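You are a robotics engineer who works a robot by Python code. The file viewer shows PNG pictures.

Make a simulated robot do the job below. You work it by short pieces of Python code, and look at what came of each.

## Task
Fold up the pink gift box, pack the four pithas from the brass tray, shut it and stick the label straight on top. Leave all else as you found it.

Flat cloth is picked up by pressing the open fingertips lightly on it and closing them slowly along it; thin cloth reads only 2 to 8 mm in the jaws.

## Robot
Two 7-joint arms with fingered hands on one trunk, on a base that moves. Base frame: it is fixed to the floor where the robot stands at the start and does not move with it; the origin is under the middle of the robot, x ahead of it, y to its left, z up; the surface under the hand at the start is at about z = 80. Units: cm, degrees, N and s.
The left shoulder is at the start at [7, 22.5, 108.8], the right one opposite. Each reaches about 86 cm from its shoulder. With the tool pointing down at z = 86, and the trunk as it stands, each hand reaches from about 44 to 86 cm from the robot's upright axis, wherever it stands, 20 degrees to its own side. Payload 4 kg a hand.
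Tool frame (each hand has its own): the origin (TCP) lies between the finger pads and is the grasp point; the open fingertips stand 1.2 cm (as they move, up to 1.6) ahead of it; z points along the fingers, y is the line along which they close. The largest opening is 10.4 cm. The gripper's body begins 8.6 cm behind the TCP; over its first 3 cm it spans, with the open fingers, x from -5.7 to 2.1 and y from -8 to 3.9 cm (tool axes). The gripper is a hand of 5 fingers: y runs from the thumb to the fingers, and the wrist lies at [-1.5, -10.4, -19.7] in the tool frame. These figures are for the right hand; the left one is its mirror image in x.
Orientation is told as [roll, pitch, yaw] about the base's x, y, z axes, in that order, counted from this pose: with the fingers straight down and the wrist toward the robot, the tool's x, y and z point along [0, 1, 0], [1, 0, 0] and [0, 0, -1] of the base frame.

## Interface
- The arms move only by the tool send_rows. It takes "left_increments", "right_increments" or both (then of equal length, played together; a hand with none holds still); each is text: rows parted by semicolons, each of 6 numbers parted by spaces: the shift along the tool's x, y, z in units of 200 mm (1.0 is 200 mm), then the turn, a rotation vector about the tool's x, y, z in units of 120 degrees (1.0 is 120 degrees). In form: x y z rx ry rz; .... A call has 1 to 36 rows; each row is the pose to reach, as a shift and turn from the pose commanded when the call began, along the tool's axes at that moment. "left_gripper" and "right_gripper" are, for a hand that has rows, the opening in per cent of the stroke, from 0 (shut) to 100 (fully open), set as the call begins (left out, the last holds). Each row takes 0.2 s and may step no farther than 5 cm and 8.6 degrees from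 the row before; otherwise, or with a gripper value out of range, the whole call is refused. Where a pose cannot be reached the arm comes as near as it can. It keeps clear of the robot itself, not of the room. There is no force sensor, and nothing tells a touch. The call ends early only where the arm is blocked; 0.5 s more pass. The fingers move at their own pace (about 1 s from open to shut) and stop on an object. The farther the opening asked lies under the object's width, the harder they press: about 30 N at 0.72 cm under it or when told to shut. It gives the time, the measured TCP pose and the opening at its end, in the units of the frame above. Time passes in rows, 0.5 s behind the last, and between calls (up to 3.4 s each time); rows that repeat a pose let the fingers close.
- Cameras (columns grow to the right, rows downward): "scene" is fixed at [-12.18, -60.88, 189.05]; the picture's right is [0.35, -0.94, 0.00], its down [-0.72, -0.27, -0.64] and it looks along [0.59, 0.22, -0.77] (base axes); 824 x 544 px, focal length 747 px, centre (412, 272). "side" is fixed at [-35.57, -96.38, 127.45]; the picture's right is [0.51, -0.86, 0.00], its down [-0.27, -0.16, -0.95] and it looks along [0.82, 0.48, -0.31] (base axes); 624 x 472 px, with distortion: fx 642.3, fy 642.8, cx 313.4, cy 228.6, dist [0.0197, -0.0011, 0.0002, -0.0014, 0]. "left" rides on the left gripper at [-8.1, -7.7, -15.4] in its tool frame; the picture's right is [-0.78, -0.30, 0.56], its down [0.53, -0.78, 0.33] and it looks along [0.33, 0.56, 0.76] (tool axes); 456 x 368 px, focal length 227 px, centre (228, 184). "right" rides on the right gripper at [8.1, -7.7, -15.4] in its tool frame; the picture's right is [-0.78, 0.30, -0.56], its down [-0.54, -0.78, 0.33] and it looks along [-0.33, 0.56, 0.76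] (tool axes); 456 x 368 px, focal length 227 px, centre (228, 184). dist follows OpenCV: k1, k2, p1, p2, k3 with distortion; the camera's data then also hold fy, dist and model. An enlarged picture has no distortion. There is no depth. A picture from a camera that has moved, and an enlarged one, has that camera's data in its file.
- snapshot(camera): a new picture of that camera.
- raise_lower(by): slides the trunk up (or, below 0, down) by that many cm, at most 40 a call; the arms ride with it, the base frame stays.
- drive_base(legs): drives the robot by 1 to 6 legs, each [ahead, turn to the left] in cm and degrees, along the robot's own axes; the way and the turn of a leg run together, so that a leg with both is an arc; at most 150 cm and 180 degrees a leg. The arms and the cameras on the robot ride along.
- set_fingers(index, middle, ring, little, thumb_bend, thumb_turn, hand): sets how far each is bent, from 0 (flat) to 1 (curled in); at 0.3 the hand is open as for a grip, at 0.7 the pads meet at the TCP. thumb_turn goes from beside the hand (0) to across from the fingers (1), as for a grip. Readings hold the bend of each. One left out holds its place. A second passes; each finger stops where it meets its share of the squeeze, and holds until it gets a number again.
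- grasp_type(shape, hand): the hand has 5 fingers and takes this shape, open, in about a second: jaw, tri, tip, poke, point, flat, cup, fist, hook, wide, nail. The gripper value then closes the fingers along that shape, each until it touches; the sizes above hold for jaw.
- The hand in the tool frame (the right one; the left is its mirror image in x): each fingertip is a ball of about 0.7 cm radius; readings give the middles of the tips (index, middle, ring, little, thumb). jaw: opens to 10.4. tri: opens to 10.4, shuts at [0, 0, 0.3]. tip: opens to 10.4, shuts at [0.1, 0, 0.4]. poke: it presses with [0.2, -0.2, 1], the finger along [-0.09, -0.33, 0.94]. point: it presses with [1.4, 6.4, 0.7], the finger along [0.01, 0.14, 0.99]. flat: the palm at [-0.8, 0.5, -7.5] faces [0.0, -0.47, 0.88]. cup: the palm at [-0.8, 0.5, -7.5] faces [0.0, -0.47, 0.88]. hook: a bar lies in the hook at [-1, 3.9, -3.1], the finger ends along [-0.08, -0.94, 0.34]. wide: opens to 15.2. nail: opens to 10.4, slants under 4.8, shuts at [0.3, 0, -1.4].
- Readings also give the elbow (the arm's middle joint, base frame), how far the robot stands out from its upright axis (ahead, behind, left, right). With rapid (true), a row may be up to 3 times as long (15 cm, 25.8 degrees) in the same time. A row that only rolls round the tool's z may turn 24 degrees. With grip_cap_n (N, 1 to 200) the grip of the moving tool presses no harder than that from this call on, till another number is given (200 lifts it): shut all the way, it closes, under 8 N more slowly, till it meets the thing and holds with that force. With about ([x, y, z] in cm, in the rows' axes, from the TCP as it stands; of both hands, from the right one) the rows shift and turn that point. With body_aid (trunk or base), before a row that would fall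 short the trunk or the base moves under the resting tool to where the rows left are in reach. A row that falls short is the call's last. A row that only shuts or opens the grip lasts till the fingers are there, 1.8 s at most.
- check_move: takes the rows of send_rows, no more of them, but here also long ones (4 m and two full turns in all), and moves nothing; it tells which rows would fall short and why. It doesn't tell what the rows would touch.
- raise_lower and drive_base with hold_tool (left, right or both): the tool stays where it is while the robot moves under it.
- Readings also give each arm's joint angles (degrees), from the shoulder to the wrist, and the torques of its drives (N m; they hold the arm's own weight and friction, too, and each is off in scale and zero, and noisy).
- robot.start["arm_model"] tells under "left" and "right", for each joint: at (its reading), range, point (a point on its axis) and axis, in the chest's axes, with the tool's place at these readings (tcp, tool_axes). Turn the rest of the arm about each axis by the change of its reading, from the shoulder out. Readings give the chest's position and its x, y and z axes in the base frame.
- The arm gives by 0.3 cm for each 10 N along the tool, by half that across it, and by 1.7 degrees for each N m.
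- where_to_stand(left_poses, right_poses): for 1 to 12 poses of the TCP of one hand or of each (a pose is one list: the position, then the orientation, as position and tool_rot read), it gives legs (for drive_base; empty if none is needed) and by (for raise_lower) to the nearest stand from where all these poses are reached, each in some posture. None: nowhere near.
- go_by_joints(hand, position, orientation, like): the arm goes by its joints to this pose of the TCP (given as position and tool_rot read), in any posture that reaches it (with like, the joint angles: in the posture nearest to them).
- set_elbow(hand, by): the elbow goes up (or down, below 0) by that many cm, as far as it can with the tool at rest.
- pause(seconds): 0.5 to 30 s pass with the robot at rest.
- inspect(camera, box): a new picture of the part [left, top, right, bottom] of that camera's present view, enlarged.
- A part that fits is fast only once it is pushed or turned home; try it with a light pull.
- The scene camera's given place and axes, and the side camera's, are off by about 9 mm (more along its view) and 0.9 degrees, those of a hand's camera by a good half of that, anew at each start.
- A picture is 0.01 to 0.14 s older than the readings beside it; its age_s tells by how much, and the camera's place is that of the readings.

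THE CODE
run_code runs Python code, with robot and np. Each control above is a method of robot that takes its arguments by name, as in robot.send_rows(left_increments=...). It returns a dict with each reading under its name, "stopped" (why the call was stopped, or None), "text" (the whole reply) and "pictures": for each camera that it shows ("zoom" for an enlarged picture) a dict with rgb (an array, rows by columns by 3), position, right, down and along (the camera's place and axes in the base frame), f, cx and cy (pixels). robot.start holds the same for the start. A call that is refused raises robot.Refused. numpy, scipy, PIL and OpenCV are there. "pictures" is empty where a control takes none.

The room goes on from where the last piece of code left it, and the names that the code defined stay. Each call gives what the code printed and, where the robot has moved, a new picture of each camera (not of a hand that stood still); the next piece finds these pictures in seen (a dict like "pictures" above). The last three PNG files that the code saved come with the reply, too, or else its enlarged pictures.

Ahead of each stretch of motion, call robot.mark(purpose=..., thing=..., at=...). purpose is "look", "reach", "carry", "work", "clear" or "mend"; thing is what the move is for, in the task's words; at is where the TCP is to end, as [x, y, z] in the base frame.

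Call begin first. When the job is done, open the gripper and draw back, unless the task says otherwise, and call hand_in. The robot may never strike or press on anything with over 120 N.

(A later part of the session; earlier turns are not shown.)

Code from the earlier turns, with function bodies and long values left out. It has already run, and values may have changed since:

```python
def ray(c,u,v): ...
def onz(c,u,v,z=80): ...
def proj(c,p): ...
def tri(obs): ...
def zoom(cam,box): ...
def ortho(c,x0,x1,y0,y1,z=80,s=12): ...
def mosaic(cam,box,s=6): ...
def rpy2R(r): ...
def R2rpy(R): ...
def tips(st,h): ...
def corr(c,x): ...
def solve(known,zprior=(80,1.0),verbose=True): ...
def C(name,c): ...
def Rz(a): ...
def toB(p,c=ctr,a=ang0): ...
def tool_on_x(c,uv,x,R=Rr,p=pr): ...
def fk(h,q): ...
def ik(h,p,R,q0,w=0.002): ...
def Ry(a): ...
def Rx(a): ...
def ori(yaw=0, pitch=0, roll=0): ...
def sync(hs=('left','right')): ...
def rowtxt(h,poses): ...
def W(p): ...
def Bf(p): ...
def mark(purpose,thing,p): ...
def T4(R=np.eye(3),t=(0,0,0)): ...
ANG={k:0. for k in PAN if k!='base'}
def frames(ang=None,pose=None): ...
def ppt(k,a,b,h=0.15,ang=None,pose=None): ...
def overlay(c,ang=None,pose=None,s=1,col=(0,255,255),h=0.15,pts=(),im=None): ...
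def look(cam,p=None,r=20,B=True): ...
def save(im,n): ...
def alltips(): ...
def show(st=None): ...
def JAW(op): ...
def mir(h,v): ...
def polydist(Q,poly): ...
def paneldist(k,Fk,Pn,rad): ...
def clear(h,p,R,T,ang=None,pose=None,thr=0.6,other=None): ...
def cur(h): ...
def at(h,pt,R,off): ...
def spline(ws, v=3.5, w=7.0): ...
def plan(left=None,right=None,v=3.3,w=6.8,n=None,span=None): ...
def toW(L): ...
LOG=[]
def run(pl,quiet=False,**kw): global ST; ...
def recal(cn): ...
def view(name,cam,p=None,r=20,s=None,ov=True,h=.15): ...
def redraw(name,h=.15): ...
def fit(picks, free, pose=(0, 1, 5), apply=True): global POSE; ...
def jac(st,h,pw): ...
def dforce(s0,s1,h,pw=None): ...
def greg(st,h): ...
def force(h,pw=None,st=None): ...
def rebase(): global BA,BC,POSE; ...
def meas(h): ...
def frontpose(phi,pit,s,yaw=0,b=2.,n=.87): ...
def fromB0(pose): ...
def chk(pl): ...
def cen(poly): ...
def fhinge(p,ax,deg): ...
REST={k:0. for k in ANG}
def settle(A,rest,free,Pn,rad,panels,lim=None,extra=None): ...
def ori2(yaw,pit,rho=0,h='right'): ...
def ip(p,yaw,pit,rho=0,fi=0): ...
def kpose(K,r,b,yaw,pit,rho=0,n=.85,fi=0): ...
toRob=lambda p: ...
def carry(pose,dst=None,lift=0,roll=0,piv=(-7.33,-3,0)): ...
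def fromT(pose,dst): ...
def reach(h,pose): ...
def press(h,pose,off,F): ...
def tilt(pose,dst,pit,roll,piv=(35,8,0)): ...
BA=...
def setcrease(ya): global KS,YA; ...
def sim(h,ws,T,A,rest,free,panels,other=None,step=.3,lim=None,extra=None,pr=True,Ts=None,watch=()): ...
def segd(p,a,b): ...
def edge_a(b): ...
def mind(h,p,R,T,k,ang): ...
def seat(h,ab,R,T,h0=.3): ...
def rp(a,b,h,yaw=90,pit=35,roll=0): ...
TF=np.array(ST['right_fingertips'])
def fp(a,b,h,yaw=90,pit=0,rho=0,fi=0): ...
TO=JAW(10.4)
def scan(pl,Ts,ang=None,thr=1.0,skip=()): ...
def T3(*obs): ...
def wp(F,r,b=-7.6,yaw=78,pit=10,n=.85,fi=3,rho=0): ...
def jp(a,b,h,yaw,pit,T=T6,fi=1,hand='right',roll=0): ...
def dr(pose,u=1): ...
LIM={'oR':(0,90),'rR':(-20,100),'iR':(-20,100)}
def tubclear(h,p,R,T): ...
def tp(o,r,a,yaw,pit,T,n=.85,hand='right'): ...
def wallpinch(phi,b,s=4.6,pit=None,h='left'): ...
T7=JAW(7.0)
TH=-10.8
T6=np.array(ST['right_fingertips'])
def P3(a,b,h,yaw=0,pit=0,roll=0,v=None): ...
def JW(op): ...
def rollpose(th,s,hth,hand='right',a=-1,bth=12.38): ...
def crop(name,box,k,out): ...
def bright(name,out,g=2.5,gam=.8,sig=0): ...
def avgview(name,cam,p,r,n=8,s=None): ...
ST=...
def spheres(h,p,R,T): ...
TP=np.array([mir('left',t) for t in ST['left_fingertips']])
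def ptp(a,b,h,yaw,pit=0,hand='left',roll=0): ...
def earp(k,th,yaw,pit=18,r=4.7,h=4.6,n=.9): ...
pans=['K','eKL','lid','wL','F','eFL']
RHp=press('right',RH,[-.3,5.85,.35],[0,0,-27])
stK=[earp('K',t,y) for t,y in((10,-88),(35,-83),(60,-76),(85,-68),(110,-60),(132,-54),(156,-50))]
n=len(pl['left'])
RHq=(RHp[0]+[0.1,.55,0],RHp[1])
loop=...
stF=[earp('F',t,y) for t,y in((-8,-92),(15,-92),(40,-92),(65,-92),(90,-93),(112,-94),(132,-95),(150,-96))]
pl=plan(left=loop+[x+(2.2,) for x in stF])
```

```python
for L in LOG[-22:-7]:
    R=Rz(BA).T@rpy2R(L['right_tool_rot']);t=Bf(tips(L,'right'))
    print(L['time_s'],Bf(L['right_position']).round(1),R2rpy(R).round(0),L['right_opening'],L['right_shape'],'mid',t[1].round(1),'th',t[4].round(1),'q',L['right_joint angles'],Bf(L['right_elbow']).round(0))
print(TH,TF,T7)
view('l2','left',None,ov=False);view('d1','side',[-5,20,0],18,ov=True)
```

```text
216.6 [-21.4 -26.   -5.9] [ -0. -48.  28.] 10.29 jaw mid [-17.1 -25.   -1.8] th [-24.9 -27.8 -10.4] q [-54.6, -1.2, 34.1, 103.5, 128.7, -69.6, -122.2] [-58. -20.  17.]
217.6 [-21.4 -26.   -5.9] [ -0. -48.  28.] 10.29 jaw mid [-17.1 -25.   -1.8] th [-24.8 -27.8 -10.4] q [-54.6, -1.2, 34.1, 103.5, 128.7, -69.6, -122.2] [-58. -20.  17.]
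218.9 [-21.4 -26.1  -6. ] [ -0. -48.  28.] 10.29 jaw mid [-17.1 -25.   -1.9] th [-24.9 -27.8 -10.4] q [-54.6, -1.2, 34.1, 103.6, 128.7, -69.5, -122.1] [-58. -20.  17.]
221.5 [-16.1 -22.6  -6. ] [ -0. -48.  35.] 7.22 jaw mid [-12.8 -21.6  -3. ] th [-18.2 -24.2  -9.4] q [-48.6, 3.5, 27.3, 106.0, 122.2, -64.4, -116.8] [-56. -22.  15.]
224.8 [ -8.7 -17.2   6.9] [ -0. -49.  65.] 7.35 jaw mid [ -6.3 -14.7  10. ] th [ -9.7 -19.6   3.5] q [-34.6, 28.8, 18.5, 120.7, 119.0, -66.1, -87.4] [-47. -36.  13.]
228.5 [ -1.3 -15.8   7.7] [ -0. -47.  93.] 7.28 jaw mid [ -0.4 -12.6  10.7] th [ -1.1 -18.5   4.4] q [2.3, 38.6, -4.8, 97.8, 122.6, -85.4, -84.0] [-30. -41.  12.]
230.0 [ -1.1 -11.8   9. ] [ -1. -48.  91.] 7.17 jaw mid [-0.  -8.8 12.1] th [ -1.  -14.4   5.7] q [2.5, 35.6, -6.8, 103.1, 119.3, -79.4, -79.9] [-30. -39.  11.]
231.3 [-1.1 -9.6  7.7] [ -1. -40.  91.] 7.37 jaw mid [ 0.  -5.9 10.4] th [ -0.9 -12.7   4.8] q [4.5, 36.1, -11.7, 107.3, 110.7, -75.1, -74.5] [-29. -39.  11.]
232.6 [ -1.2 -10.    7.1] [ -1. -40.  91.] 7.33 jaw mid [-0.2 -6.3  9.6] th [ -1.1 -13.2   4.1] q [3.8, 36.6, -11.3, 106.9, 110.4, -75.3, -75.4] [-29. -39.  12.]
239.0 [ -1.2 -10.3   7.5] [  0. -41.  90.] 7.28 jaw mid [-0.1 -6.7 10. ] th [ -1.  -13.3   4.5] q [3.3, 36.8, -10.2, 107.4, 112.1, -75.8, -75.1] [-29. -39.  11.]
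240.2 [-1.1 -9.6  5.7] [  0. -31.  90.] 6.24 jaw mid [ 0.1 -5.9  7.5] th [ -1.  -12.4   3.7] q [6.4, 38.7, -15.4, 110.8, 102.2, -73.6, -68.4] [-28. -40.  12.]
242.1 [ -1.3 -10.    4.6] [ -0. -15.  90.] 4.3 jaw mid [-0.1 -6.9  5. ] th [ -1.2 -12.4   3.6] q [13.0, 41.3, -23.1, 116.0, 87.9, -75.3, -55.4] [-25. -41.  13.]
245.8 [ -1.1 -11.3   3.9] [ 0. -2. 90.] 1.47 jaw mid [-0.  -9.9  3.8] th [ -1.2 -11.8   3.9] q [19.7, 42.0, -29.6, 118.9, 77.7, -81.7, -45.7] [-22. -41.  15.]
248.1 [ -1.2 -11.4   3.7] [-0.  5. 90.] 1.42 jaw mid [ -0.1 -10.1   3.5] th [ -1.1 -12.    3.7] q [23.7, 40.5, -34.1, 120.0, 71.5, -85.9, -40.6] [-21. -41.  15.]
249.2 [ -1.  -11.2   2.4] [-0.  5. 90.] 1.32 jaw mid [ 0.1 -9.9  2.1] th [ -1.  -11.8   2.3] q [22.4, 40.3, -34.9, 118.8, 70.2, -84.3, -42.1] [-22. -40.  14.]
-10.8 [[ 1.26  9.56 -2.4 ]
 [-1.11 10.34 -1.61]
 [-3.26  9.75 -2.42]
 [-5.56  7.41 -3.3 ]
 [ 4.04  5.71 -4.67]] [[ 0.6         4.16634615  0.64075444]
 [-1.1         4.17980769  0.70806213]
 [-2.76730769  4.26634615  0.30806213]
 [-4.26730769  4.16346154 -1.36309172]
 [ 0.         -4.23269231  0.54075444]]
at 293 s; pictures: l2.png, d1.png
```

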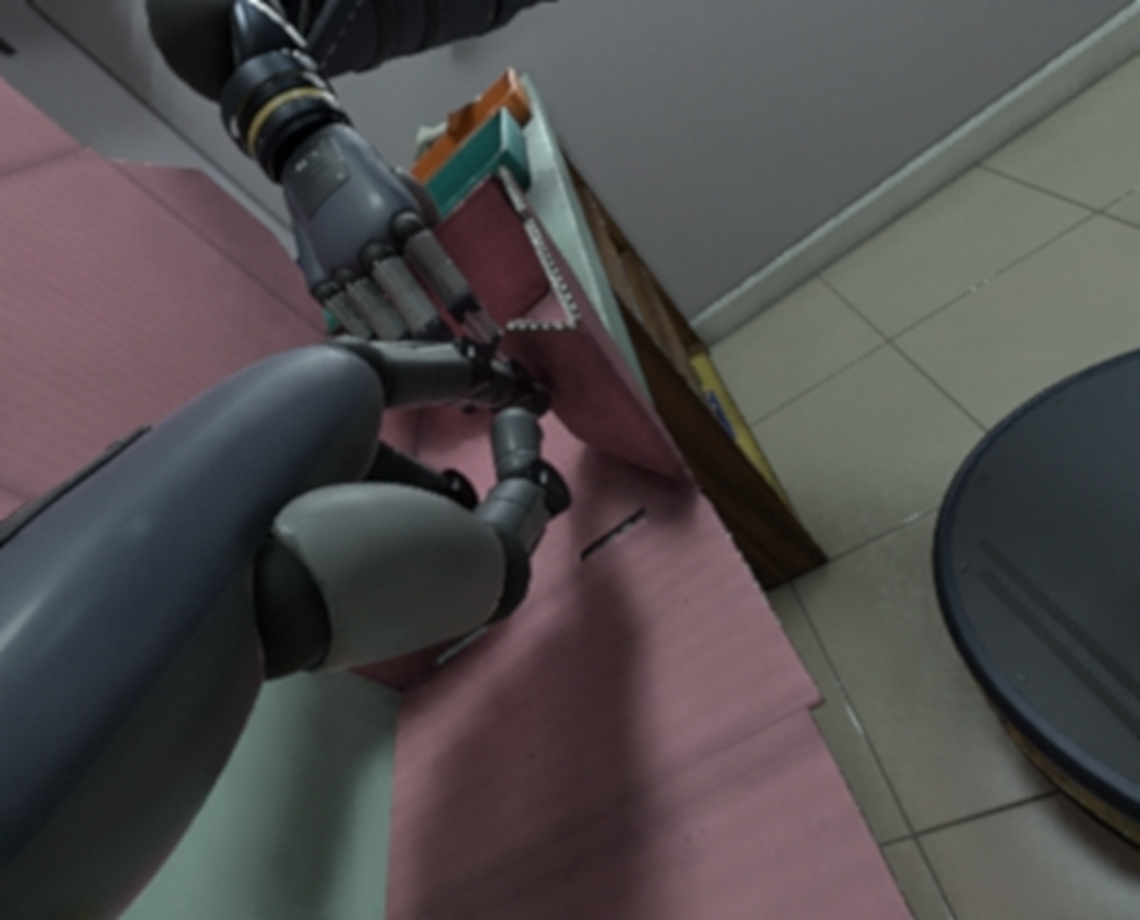

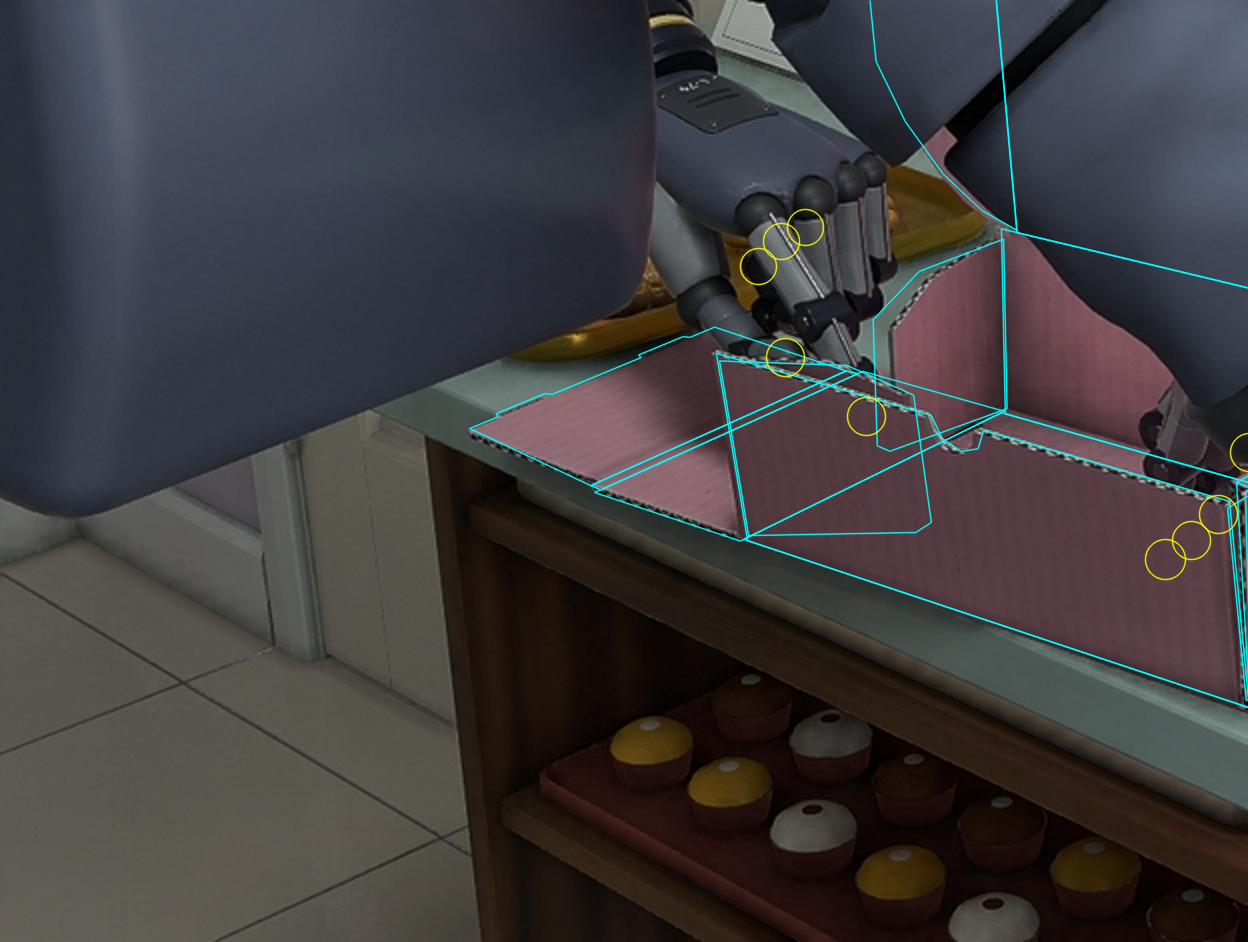

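```python
ANG.update(eKL=91,eFL=90);REST.update(eKL=91,eFL=90)
down=[ptp(-3.0,9.8,5.0,-92,18),ptp(-3.2,13.4,5.4,-82,19),ptp(-5.8,17.6,5.4,-66,22),ptp(-9.2,20.4,3.8,-52,29),ptp(-10.4,21.6,0.6,-43,39),ptp(-9.2,21.6,-2.0,-39,47),ptp(-7.6,21.3,-2.7,-38,50)]
up=[ptp(-6.35,21.0,-2.0,-38,50),ptp(-6.25,20.8,0.2,-38,50),ptp(-5.7,20.2,2.6,-40,50),ptp(-5.3,19.0,5.2,-46,49),ptp(-4.9,17.3,7.3,-58,47),ptp(-3.9,15.3,9.0,-73,46),ptp(-2.3,13.3,10.3,-90,46)]
pl=plan(left=down);scan(pl,{'left':TP,'right':TO},thr=1.3);print([reach('left',x) for x in pl['left']]);chk(pl)
for x in up: print({k:v for k,v in clear('left',*x,TP,thr=1.8).items() if k not in('oL','iL','rL')},reach('left',x))
LIM.update(oL=(0,93),rL=(-20,100),iL=(-20,100))
pans2=['K','eKL','lid','wL','F','eFL','oL','rL','iL']
A,rest=sim('left',[down[-1]]+up,TP,ANG,dict(REST,oL=0,rL=0,iL=4),['oL','rL','iL'],pans2,lim=LIM,watch=[('iL','index_tip')])
chk(plan(left=down+up))
```

```text
0 {'l': {'eFL': ('index', -0.51)}}
1 {'l': {'eFL': ('index_tip', -0.32)}}
[38.5, 37.2, 35.5, 33.7, 31.9, 30.9, 30.8, 31.9, 34.5, 37.8, 41.7, 43.3]
12 rows: ok
{'table': ('index_tip', 0.72)} 42.7
{'table': ('index_tip', 0.61)} 40.6
{} 38.7
{} 36.8
{} 36.6
{} 38.9
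{} 43.7
1 {'oL': 0, 'rL': -1, 'iL': 3} {} low -6.6 [[-6.3, 20.9, -2.1]]
2 {'oL': 8, 'rL': 2, 'iL': 5} {'iL:index': 0.3} low -4.4 [[-6.2, 20.5, -1.3]]
3 {'oL': 22, 'rL': 5, 'iL': 8} {'iL:index': 0.6} low -2.0 [[-5.7, 20.2, -1.0]]
4 {'oL': 38, 'rL': 5, 'iL': 6} {'iL:index_tip': 1.0} low 0.8 [[-5.3, 20.4, -0.7]]
5 {'oL': 54, 'rL': 9, 'iL': 9} {'iL:index_tip': 1.4} low 3.2 [[-4.9, 20.5, -0.7]]
6 {'oL': 68, 'rL': 13, 'iL': 12} {'iL:index_tip': 1.5} low 5.1 [[-3.9, 20.9, -0.7]]
7 {'oL': 76, 'rL': 19, 'iL': 19} {'iL:index_tip': 1.5} low 6.4 [[-2.3, 21.7, -0.7]]
22 rows: ok
at 297 s; pictures: scene, left, side
```

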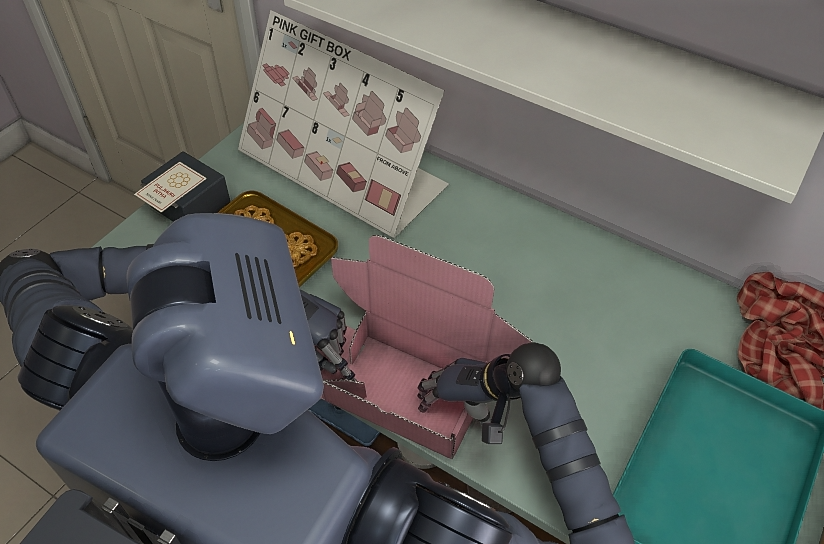

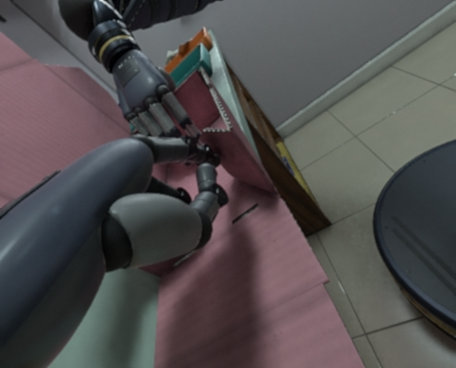

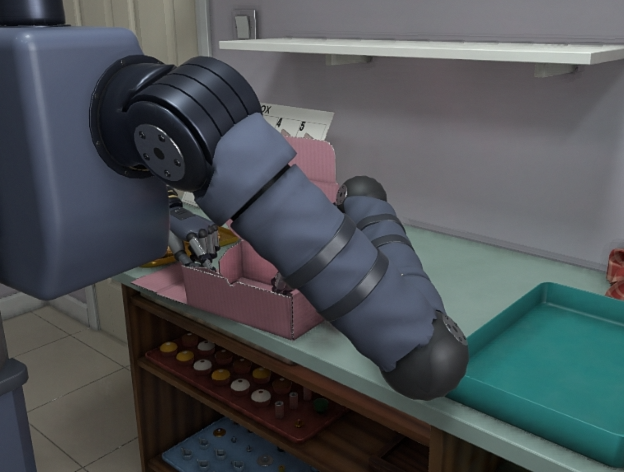

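```python
pl=plan(left=down)
if chk(pl):
    mark('reach','pink gift box: left side flap',down[-1][0])
    run(pl);print(force('right'),Bf(ST['left_elbow']))
    view('l1','left',[-6,20,-1],6);view('r1','right',[0,11,4],11);view('d1','side',[-6,20,0],9)
```

```text
12 rows: ok
t 303.3 stopped None
left B [-9.62 24.82 -7.33] rpy [  0.2 -50.6 -38.2] err [ 0.23 -0.06  0.14] [-0.3 -0.6 -0. ] open 9.62 point [0.29, 1.0, 1.0, 1.0, 0.99, 0.87]
   tips [[-7.41, 21.32, -2.41], [-12.95, 28.53, -4.18], [-12.5, 30.15, -4.06], [-11.86, 31.26, -3.94], [-10.8, 23.54, -3.16]]
   q [-42.2, 11.3, 15.5, 101.5, 128.3, -54.5, -121.5] tau [-3.79, 2.61, 1.58, 5.97, 0.61, -0.6, 0.01]
right B [-1.12 -9.47  1.95] rpy [-1.7  2.7 90.4] err [-0.33  0.85  1.89] [ 4.7 -1.3  0.6] open 9.61 jaw [0.31, 0.3, 0.3, 0.3, 0.34, 0.97]
   tips [[-1.75, -3.7, 1.38], [0.0, -3.6, 1.31], [1.59, -3.43, 1.76], [3.12, -3.71, 3.64], [-1.24, -15.45, 2.01]]
   q [21.7, 38.9, -35.9, 118.4, 68.8, -81.6, -42.7] tau [0.26, 14.88, -1.93, -4.81, -2.81, -2.84, -0.27]
(array([ -0.4, -10.1, -28.6]), array([ 0.75,  2.88, -0.53,  0.1 , -0.01,  0.08,  0.09])) [-51.73097182  32.4890064   12.45460014]
at 308 s; pictures: scene, left, side, l1.png, r1.png, d1.png
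```

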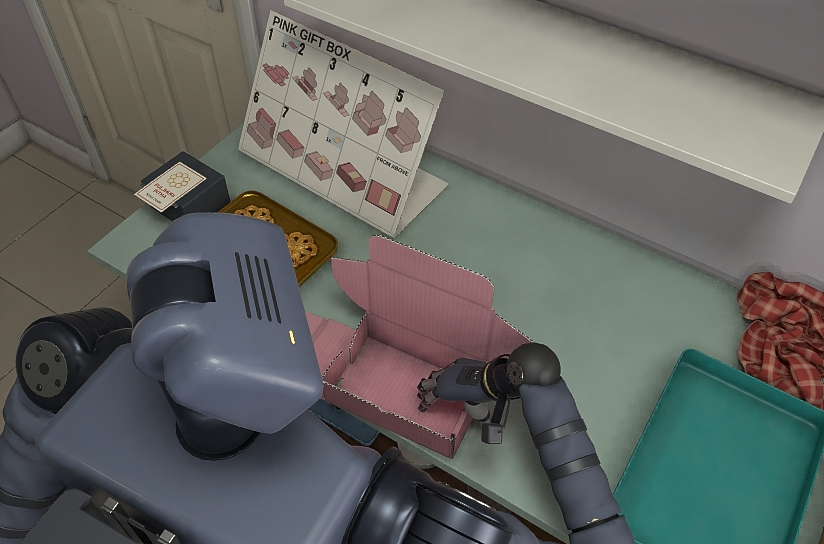

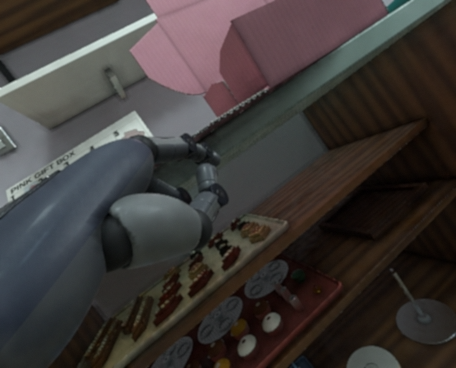

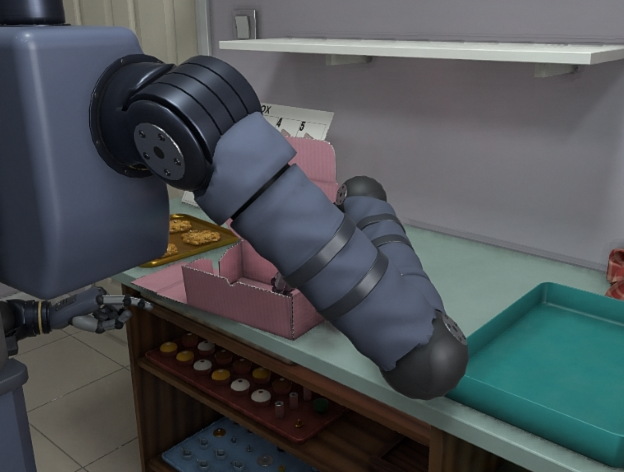

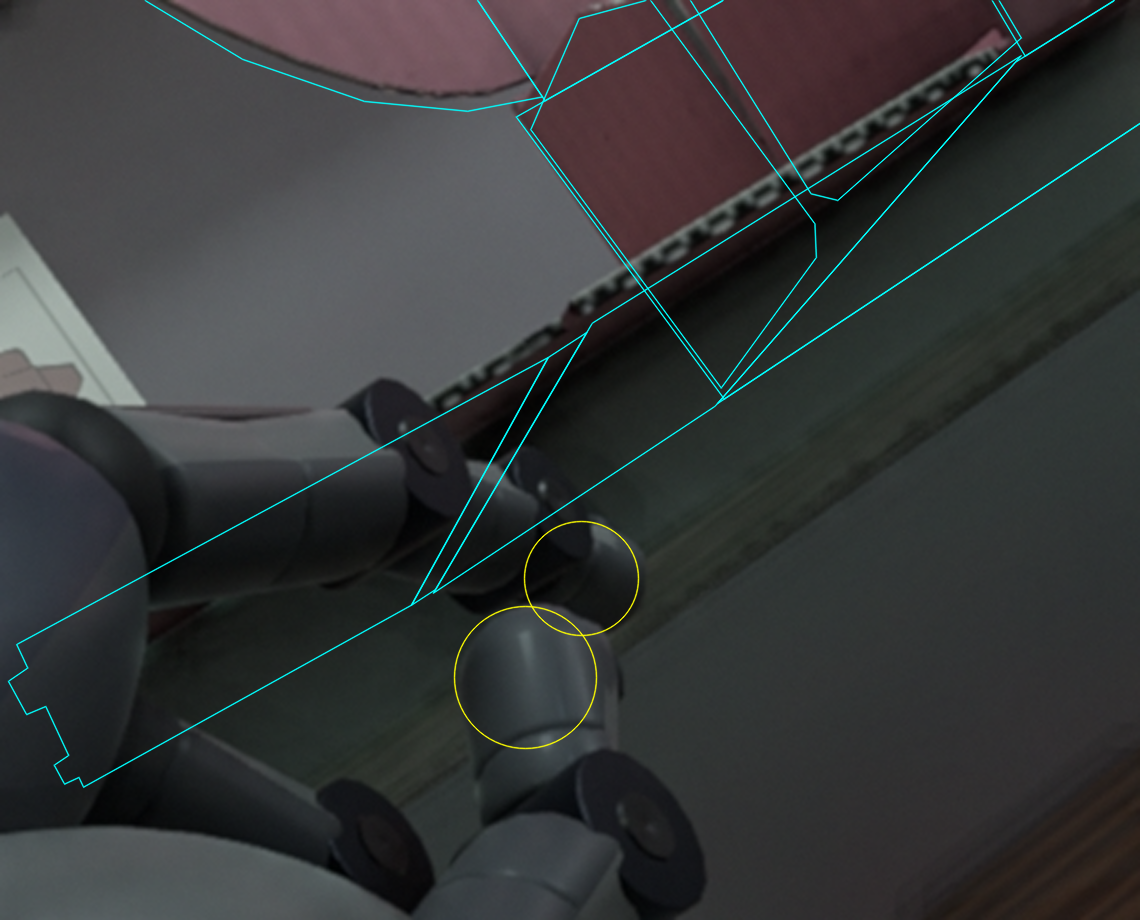

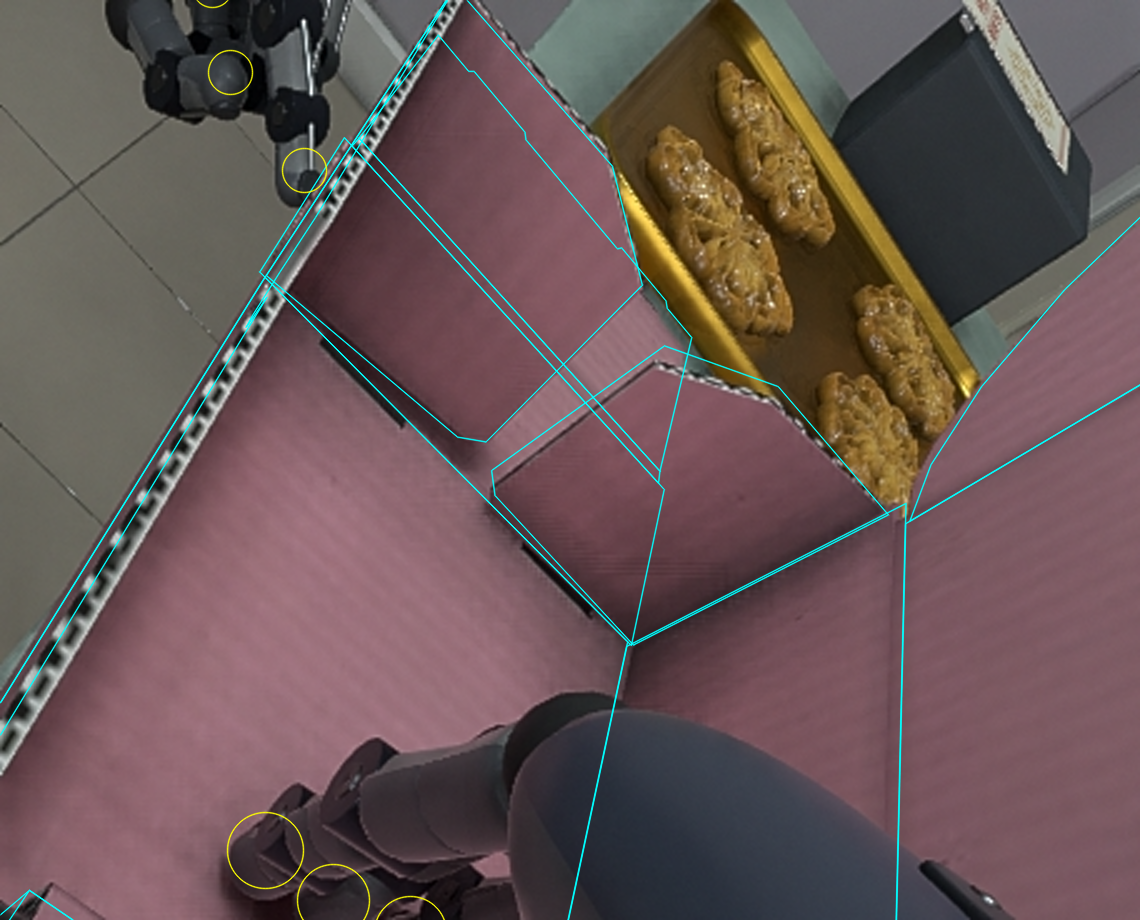

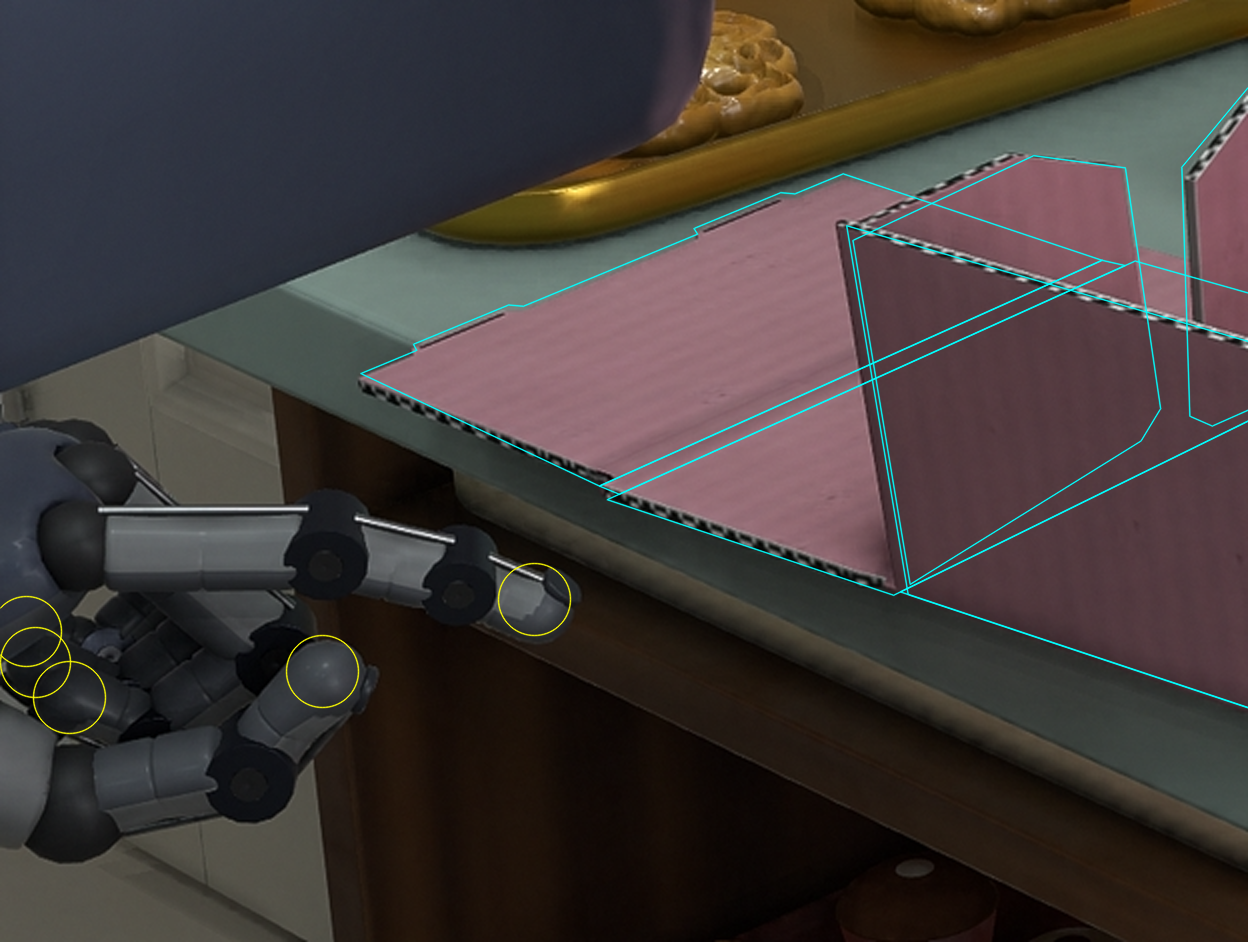

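```python
up=[ptp(-6.7,21.0,-1.8,-38,50),ptp(-6.55,20.8,0.2,-38,50),ptp(-5.8,20.2,2.6,-40,50),ptp(-5.3,19.0,5.2,-46,49),ptp(-4.9,17.3,7.3,-58,47),ptp(-3.9,15.3,9.0,-73,46),ptp(-2.4,13.3,10.3,-90,46)]
pl=plan(left=[x+(1.6,) for x in up[:3]]+[x+(2.4,) for x in up[3:]])
if chk(pl):
    mark('work','pink gift box: raise the left side flap',up[-1][0])
    run(pl);print(force('right'),Bf(ST['left_elbow']))
    ANG.update(oL=76,rL=19,iL=19)
    view('l1','left',[-3,12,7],10);view('r1','right',[0,11,7],12);view('d1','side',[-4,12,7],12)
```

```text
13 rows: ok
t 313.7 stopped None
left B [-0.91 17.6   5.69] rpy [  0.6 -46.4 -90.5] err [ 0.05  0.01 -0.13] [-0.4 -0.4 -0. ] open 0.01 point [0.27, 1.0, 1.0, 1.0, 0.99, 0.87]
   tips [[-2.36, 13.23, 10.33], [-0.06, 22.27, 9.19], [1.49, 22.9, 9.37], [2.76, 23.07, 9.51], [-2.67, 17.44, 9.85]]
   q [0.2, 42.5, -12.4, 101.3, 124.2, -72.4, -87.7] tau [5.97, 6.22, 4.14, 5.3, 0.96, 0.08, -0.03]
right B [-0.84 -9.55  1.92] rpy [-1.7  2.8 90. ] err [-0.06  0.77  1.86] [ 4.6 -1.3  0.2] open 9.62 jaw [0.31, 0.3, 0.3, 0.3, 0.34, 0.97]
   tips [[-1.43, -3.77, 1.34], [0.32, -3.68, 1.27], [1.91, -3.52, 1.72], [3.44, -3.81, 3.6], [-1.01, -15.52, 1.99]]
   q [21.7, 38.9, -35.9, 118.5, 68.6, -81.6, -42.4] tau [-0.75, 15.29, -2.22, -4.18, -2.36, -2.94, -0.38]
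(array([ -1.8,  -9.7, -27.9]), array([ 0.04,  3.6 , -0.52,  0.36,  0.07,  0.07, -0.12])) [-29.09718379  47.25982016  13.20460014]
at 319 s; pictures: scene, left, side, l1.png, r1.png, d1.png
```

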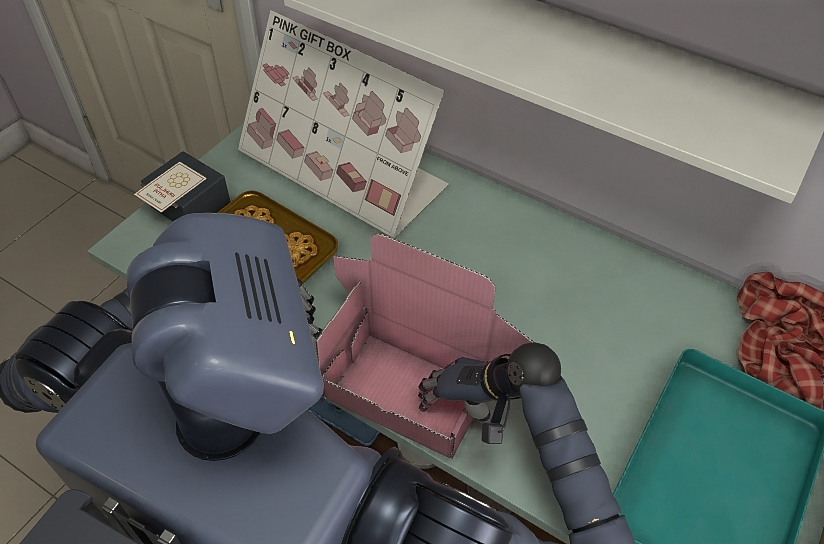

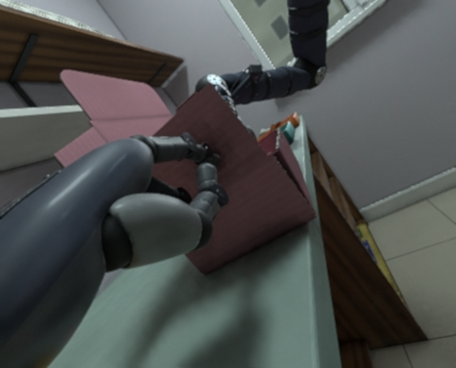

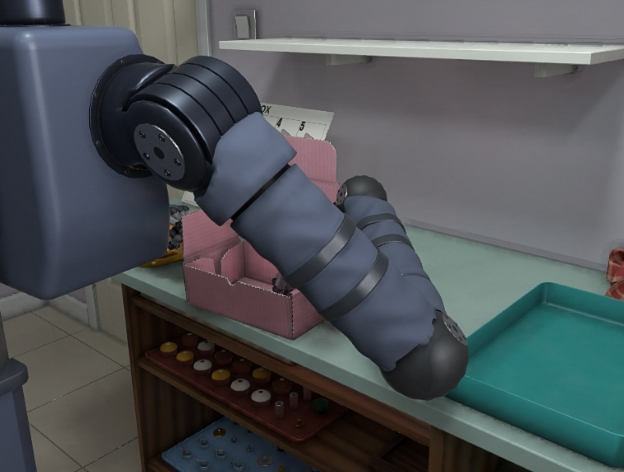

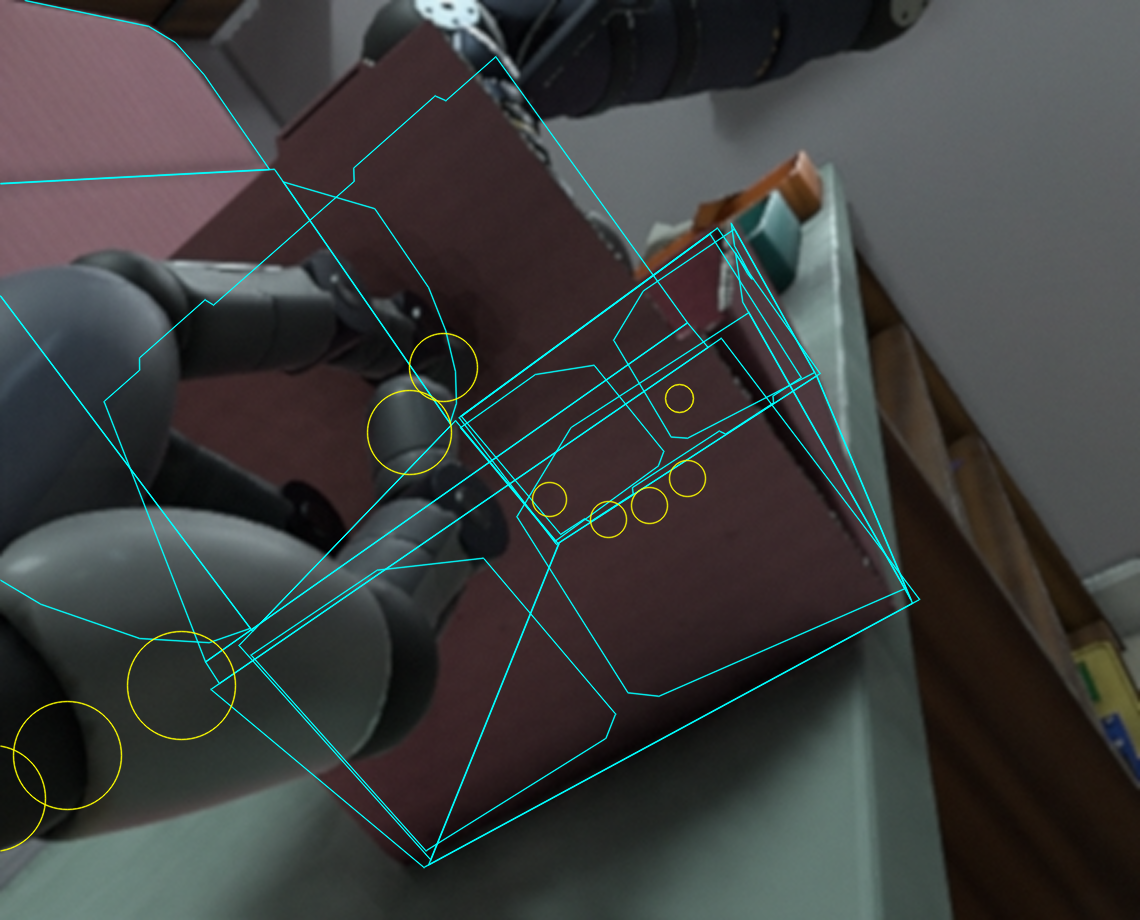

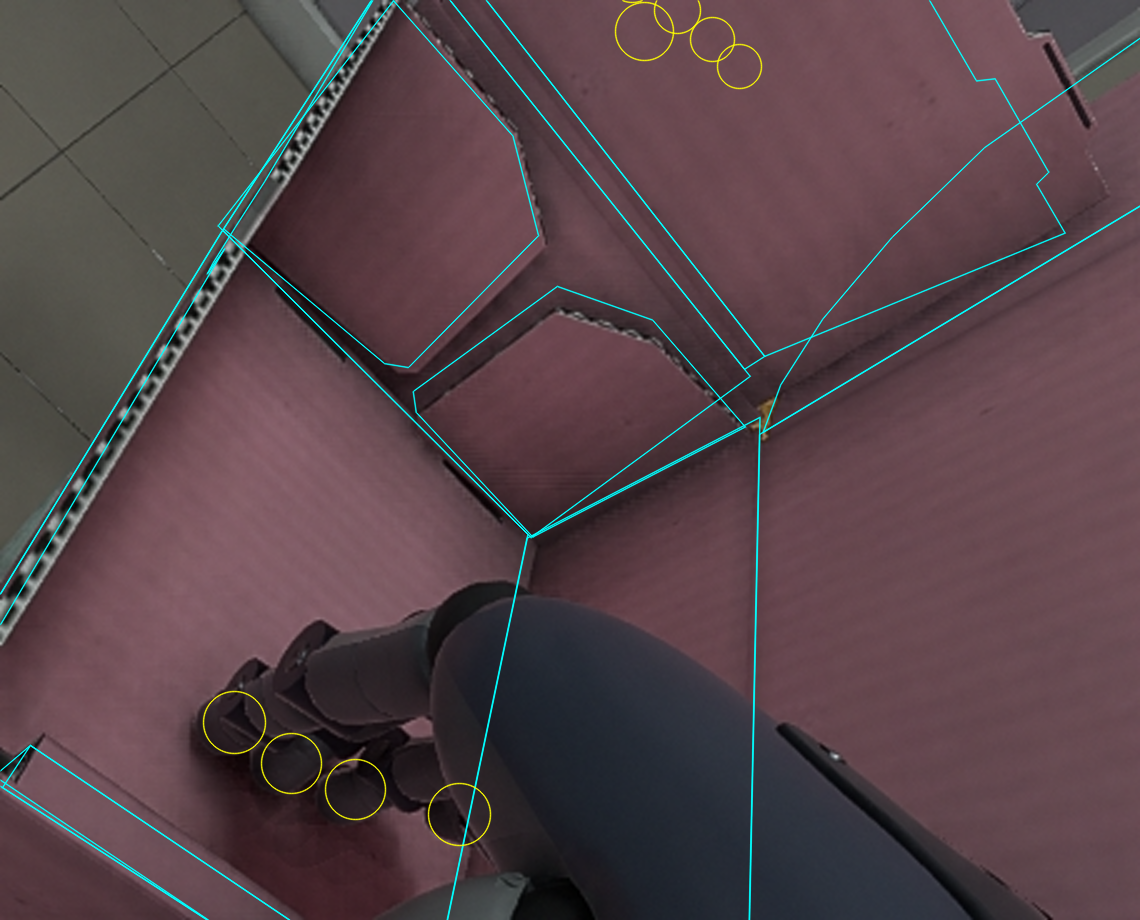

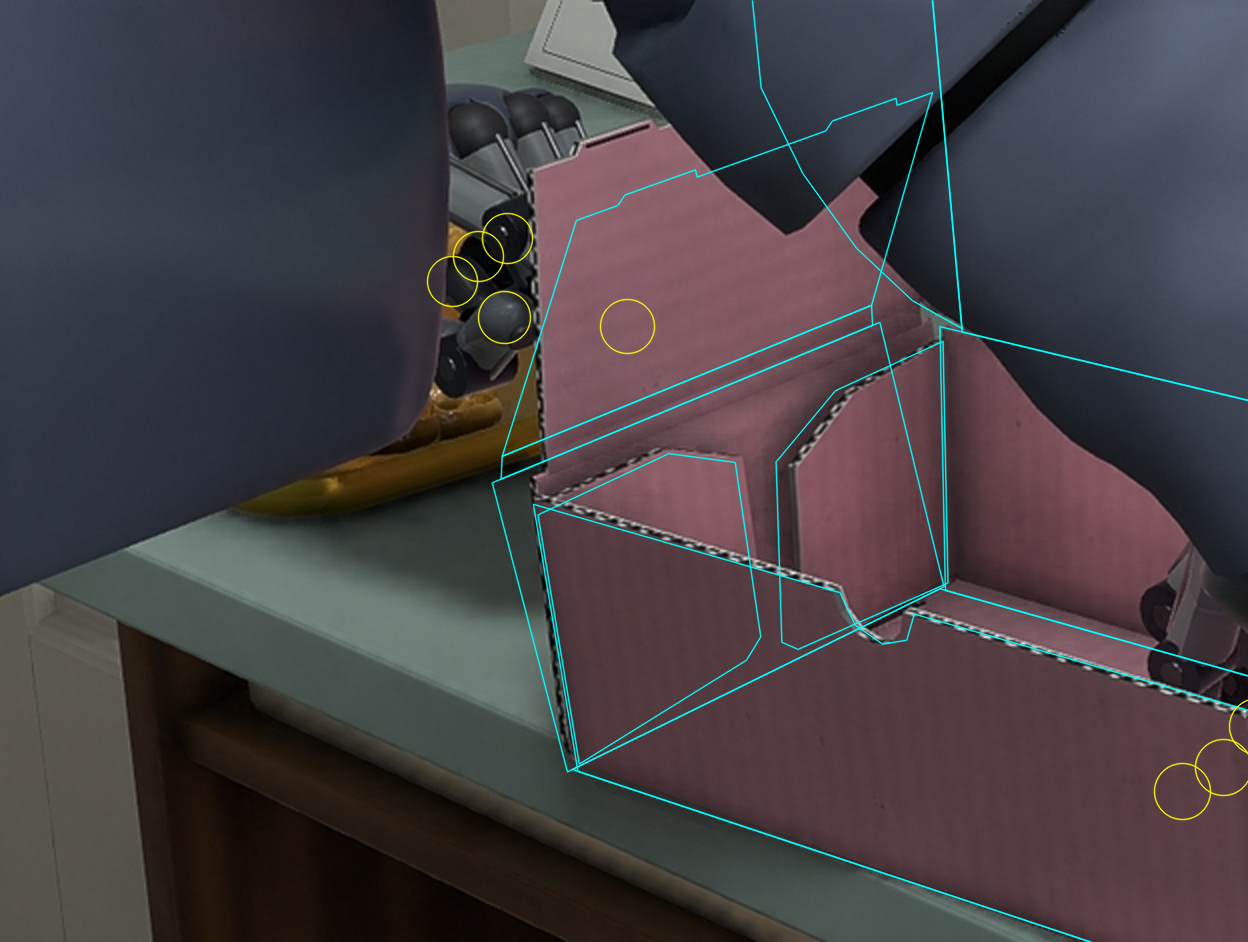

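```python
ANG.update(oL=85,rL=3,iL=5,eKL=95,eFL=92)
fit([('l1','oL',(-7.2,11.5,.1),(906,604)),('l1','oL',(7.2,11.5,.1),(408,864)),('l1','iL',(-6.5,27.03,.1),(430,25)),('l1','oL',(-7.2,19.17,.1),(678,338)),
('d1','oL',(-7.2,11.5,.15),(570,765)),('d1','iL',(-6.5,27.03,.15),(533,171)),('d1','eFL',(-12.78,17.97),(742,457)),('d1','eKL',(12.72,17.97),(795,465)),('d1','F',(-14.57,11.2,.15),(540,497)),('d1','K',(14.7,11.2),(941,338)),
('r1','base',(-5.15,10.9,.3),(277,290)),('r1','base',(-2.3,10.9,.3),(345,360)),('r1','base',(2.3,10.9,.3),(444,460)),('r1','base',(5.15,10.9,.3),(502,521)),('r1','iL',(6.5,27.03),(1108,195)),('r1','eFL',(-12.78,17.97),(544,241)),('r1','eKL',(12.72,17.97),(560,312)),('r1','iR',(-6.85,-19.78,0.05),(44,737)),('r1','K',(14.7,11.2),(757,428))],['F','K','oL','iL','eKL','eFL'])
rebase();show()
def jl(a,b,h,pit,T=T6): return jp(a,b,h,-90,pit,T,1,'left')
for th,s,hth in((180,4.6,3.3),(190,4.6,3.4),(205,4.6,3.5),(220,4.7,3.4),(235,4.9,3.2),(255,4.9,3.2)):
    P,op,pit=rollpose(th,s,hth,'left',a=-.8);print(th,P[0].round(1),round(op,1),round(op/10.4*100),round(pit),(P[0]+P[1]@mir('left',JW(op)[1])).round(1),reach('left',P))
```

```text
pose [ 0.2   0.01  0.    0.    0.   -1.03] {'F': 83.7, 'K': 88.8, 'oL': 83.5, 'iL': 6.3, 'eKL': 93.7, 'eFL': 88.5} res [0.19 0.26 0.11 0.4  0.14 0.04 0.04 0.09 0.09 0.36 0.08 0.01 0.02 0.11
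 0.13 0.14 0.15 0.09 0.18]
box [ 45.93 -38.6   79.79] -5.96
t 313.7 stopped None
left B [-1.43 17.57  5.69] rpy [  0.6 -46.4 -89.4] err [ 0.05  0.01 -0.13] [-0.4 -0.4 -0. ] open 0.01 point [0.27, 1.0, 1.0, 1.0, 0.99, 0.87]
   tips [[-2.8, 13.17, 10.33], [-0.66, 22.26, 9.19], [0.88, 22.91, 9.37], [2.14, 23.11, 9.51], [-3.19, 17.38, 9.85]]
   q [0.2, 42.5, -12.4, 101.3, 124.2, -72.4, -87.7] tau [5.97, 6.22, 4.14, 5.3, 0.96, 0.08, -0.03]
right B [-0.87 -9.57  1.92] rpy [-1.7  2.8 91.1] err [-0.07  0.77  1.86] [ 4.6 -1.2  0.2] open 9.62 jaw [0.31, 0.3, 0.3, 0.3, 0.34, 0.97]
   tips [[-1.57, -3.81, 1.34], [0.18, -3.69, 1.27], [1.77, -3.5, 1.72], [3.31, -3.76, 3.6], [-0.93, -15.55, 1.99]]
   q [21.7, 38.9, -35.9, 118.5, 68.6, -81.6, -42.4] tau [-0.75, 15.29, -2.22, -4.18, -2.36, -2.94, -0.38]
180 [-0.9  9.7  6.4] 6.8 65 45 [0.2 6.5 8.9] 41.9
190 [-0.9  9.7  6.1] 6.2 60 39 [0.2 6.4 8.1] 40.8
205 [-0.9  9.7  5.6] 5.4 52 31 [0.2 6.5 6.8] 39.3
220 [-0.9  9.8  5. ] 4.5 44 23 [0.2 6.9 5.6] 38.3
235 [-0.8 10.1  4.3] 3.6 35 15 [0.2 7.5 4.4] 37.5
255 [-0.8 10.6  3.8] 2.1 20 5 [0.3 8.8 3.4] 36.7
at 319 s; pictures: none, as the robot has not moved
```

```python
T65=JW(6.8)
ws=[jl(-0.3,13.0,10.8,46,T65),jl(-0.1,11.2,12.2,46,T65),jl(0.1,9.2,12.3,46,T65),jl(0.2,7.7,11.3,46,T65),jl(0.2,6.9,10.0,45,T65)]
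A,rest=sim('left',[cur('left')]+ws,T65,ANG,dict(REST,oL=30,rL=0,iL=4,eKL=93,eFL=89),['oL','rL','iL'],pans2,lim=dict(LIM,oL=(0,91)),watch=[('iL','middle_tip'),('oL','thumb_tip')])
print(clear('left',*cur('left'),TO,thr=1.0))
pl=plan(left=ws,v=1.5)
if chk(pl):
    mark('work','pink gift box: roll the left wall over the ears',ws[-1][0])
    ST=robot.grasp_type(shape='jaw',hand='left')
    run(pl,left_gripper=65);print(force('right'),Bf(ST['left_elbow']))
    ANG.update({k:A[k] for k in('oL','rL','iL')})
    view('l1','left',[-3,10,7],10);view('r1','right',[0,9,6],10);view('d1','side',[-4,9,7],10)
```

```text
1 {'oL': 78, 'rL': 16, 'iL': 17} {'iL:middle_tip': 1.1} low 4.4 [[-0.3, 22.2, -0.7], [-1.3, 17.8, -5.9]]
2 {'oL': 76, 'rL': 25, 'iL': 27} {'iL:middle_tip': 1.0} low 5.8 [[-0.1, 24.2, -0.7], [-1.1, 18.9, -3.6]]
3 {'oL': 75, 'rL': 33, 'iL': 34} {'iL:middle_tip': 1.0} low 5.9 [[0.1, 25.5, -0.7], [-0.9, 18.6, -1.6]]
4 {'oL': 79, 'rL': 38, 'iL': 40} {'oL:thumb_tip': 0.1, 'iL:index_tip': 0.1, 'iL:middle_tip': 1.1} low 4.9 [[0.2, 25.6, -0.7], [-0.8, 17.2, -0.7]]
5 {'oL': 84, 'rL': 42, 'iL': 43} {'oL:thumb_tip': 0.5, 'iL:index_tip': 0.7, 'iL:middle_tip': 0.8} low 3.7 [[0.2, 25.0, -0.7], [-0.8, 15.8, -0.7]]
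{'rL': ('middle_tip', 0.85), 'iL': ('middle_tip', 0.03), 'table': ('thumb_tip', 0.74)}
8 rows: ok
t 324.6 stopped None
left B [-0.77 10.25  7.51] rpy [  0.3 -45.5 -90.3] err [0.1  0.13 0.07] [-0.5 -0.2 -0.1] open 6.73 jaw [0.44, 0.43, 0.44, 0.44, 0.45, 0.99]
   tips [[-1.39, 7.05, 10.16], [0.33, 6.94, 10.21], [2.03, 7.39, 10.45], [3.47, 8.14, 11.39], [-0.76, 13.0, 4.29]]
   q [6.9, 37.9, -21.2, 106.5, 116.2, -64.6, -78.8] tau [6.62, 4.21, 3.04, 4.62, 0.55, 0.18, -0.08]
right B [-0.94 -9.58  1.96] rpy [-1.8  2.8 91.2] err [-0.14  0.76  1.9 ] [ 4.6 -1.3  0.3] open 9.54 jaw [0.31, 0.3, 0.3, 0.3, 0.34, 0.97]
   tips [[-1.65, -3.82, 1.38], [0.06, -3.72, 1.36], [1.69, -3.5, 1.77], [3.22, -3.76, 3.65], [-0.99, -15.56, 2.03]]
   q [21.7, 38.8, -35.9, 118.5, 68.5, -81.6, -42.4] tau [0.26, 14.59, -2.15, -4.18, -2.43, -3.31, -0.26]
(array([ -2.6, -11.6, -26.8]), array([ 1.04,  2.24, -0.64,  0.29,  0.  ,  0.05, -0.  ])) [-27.26279615  44.42541151  11.67460014]
at 330 s; pictures: scene, left, side, l1.png, r1.png, d1.png
```

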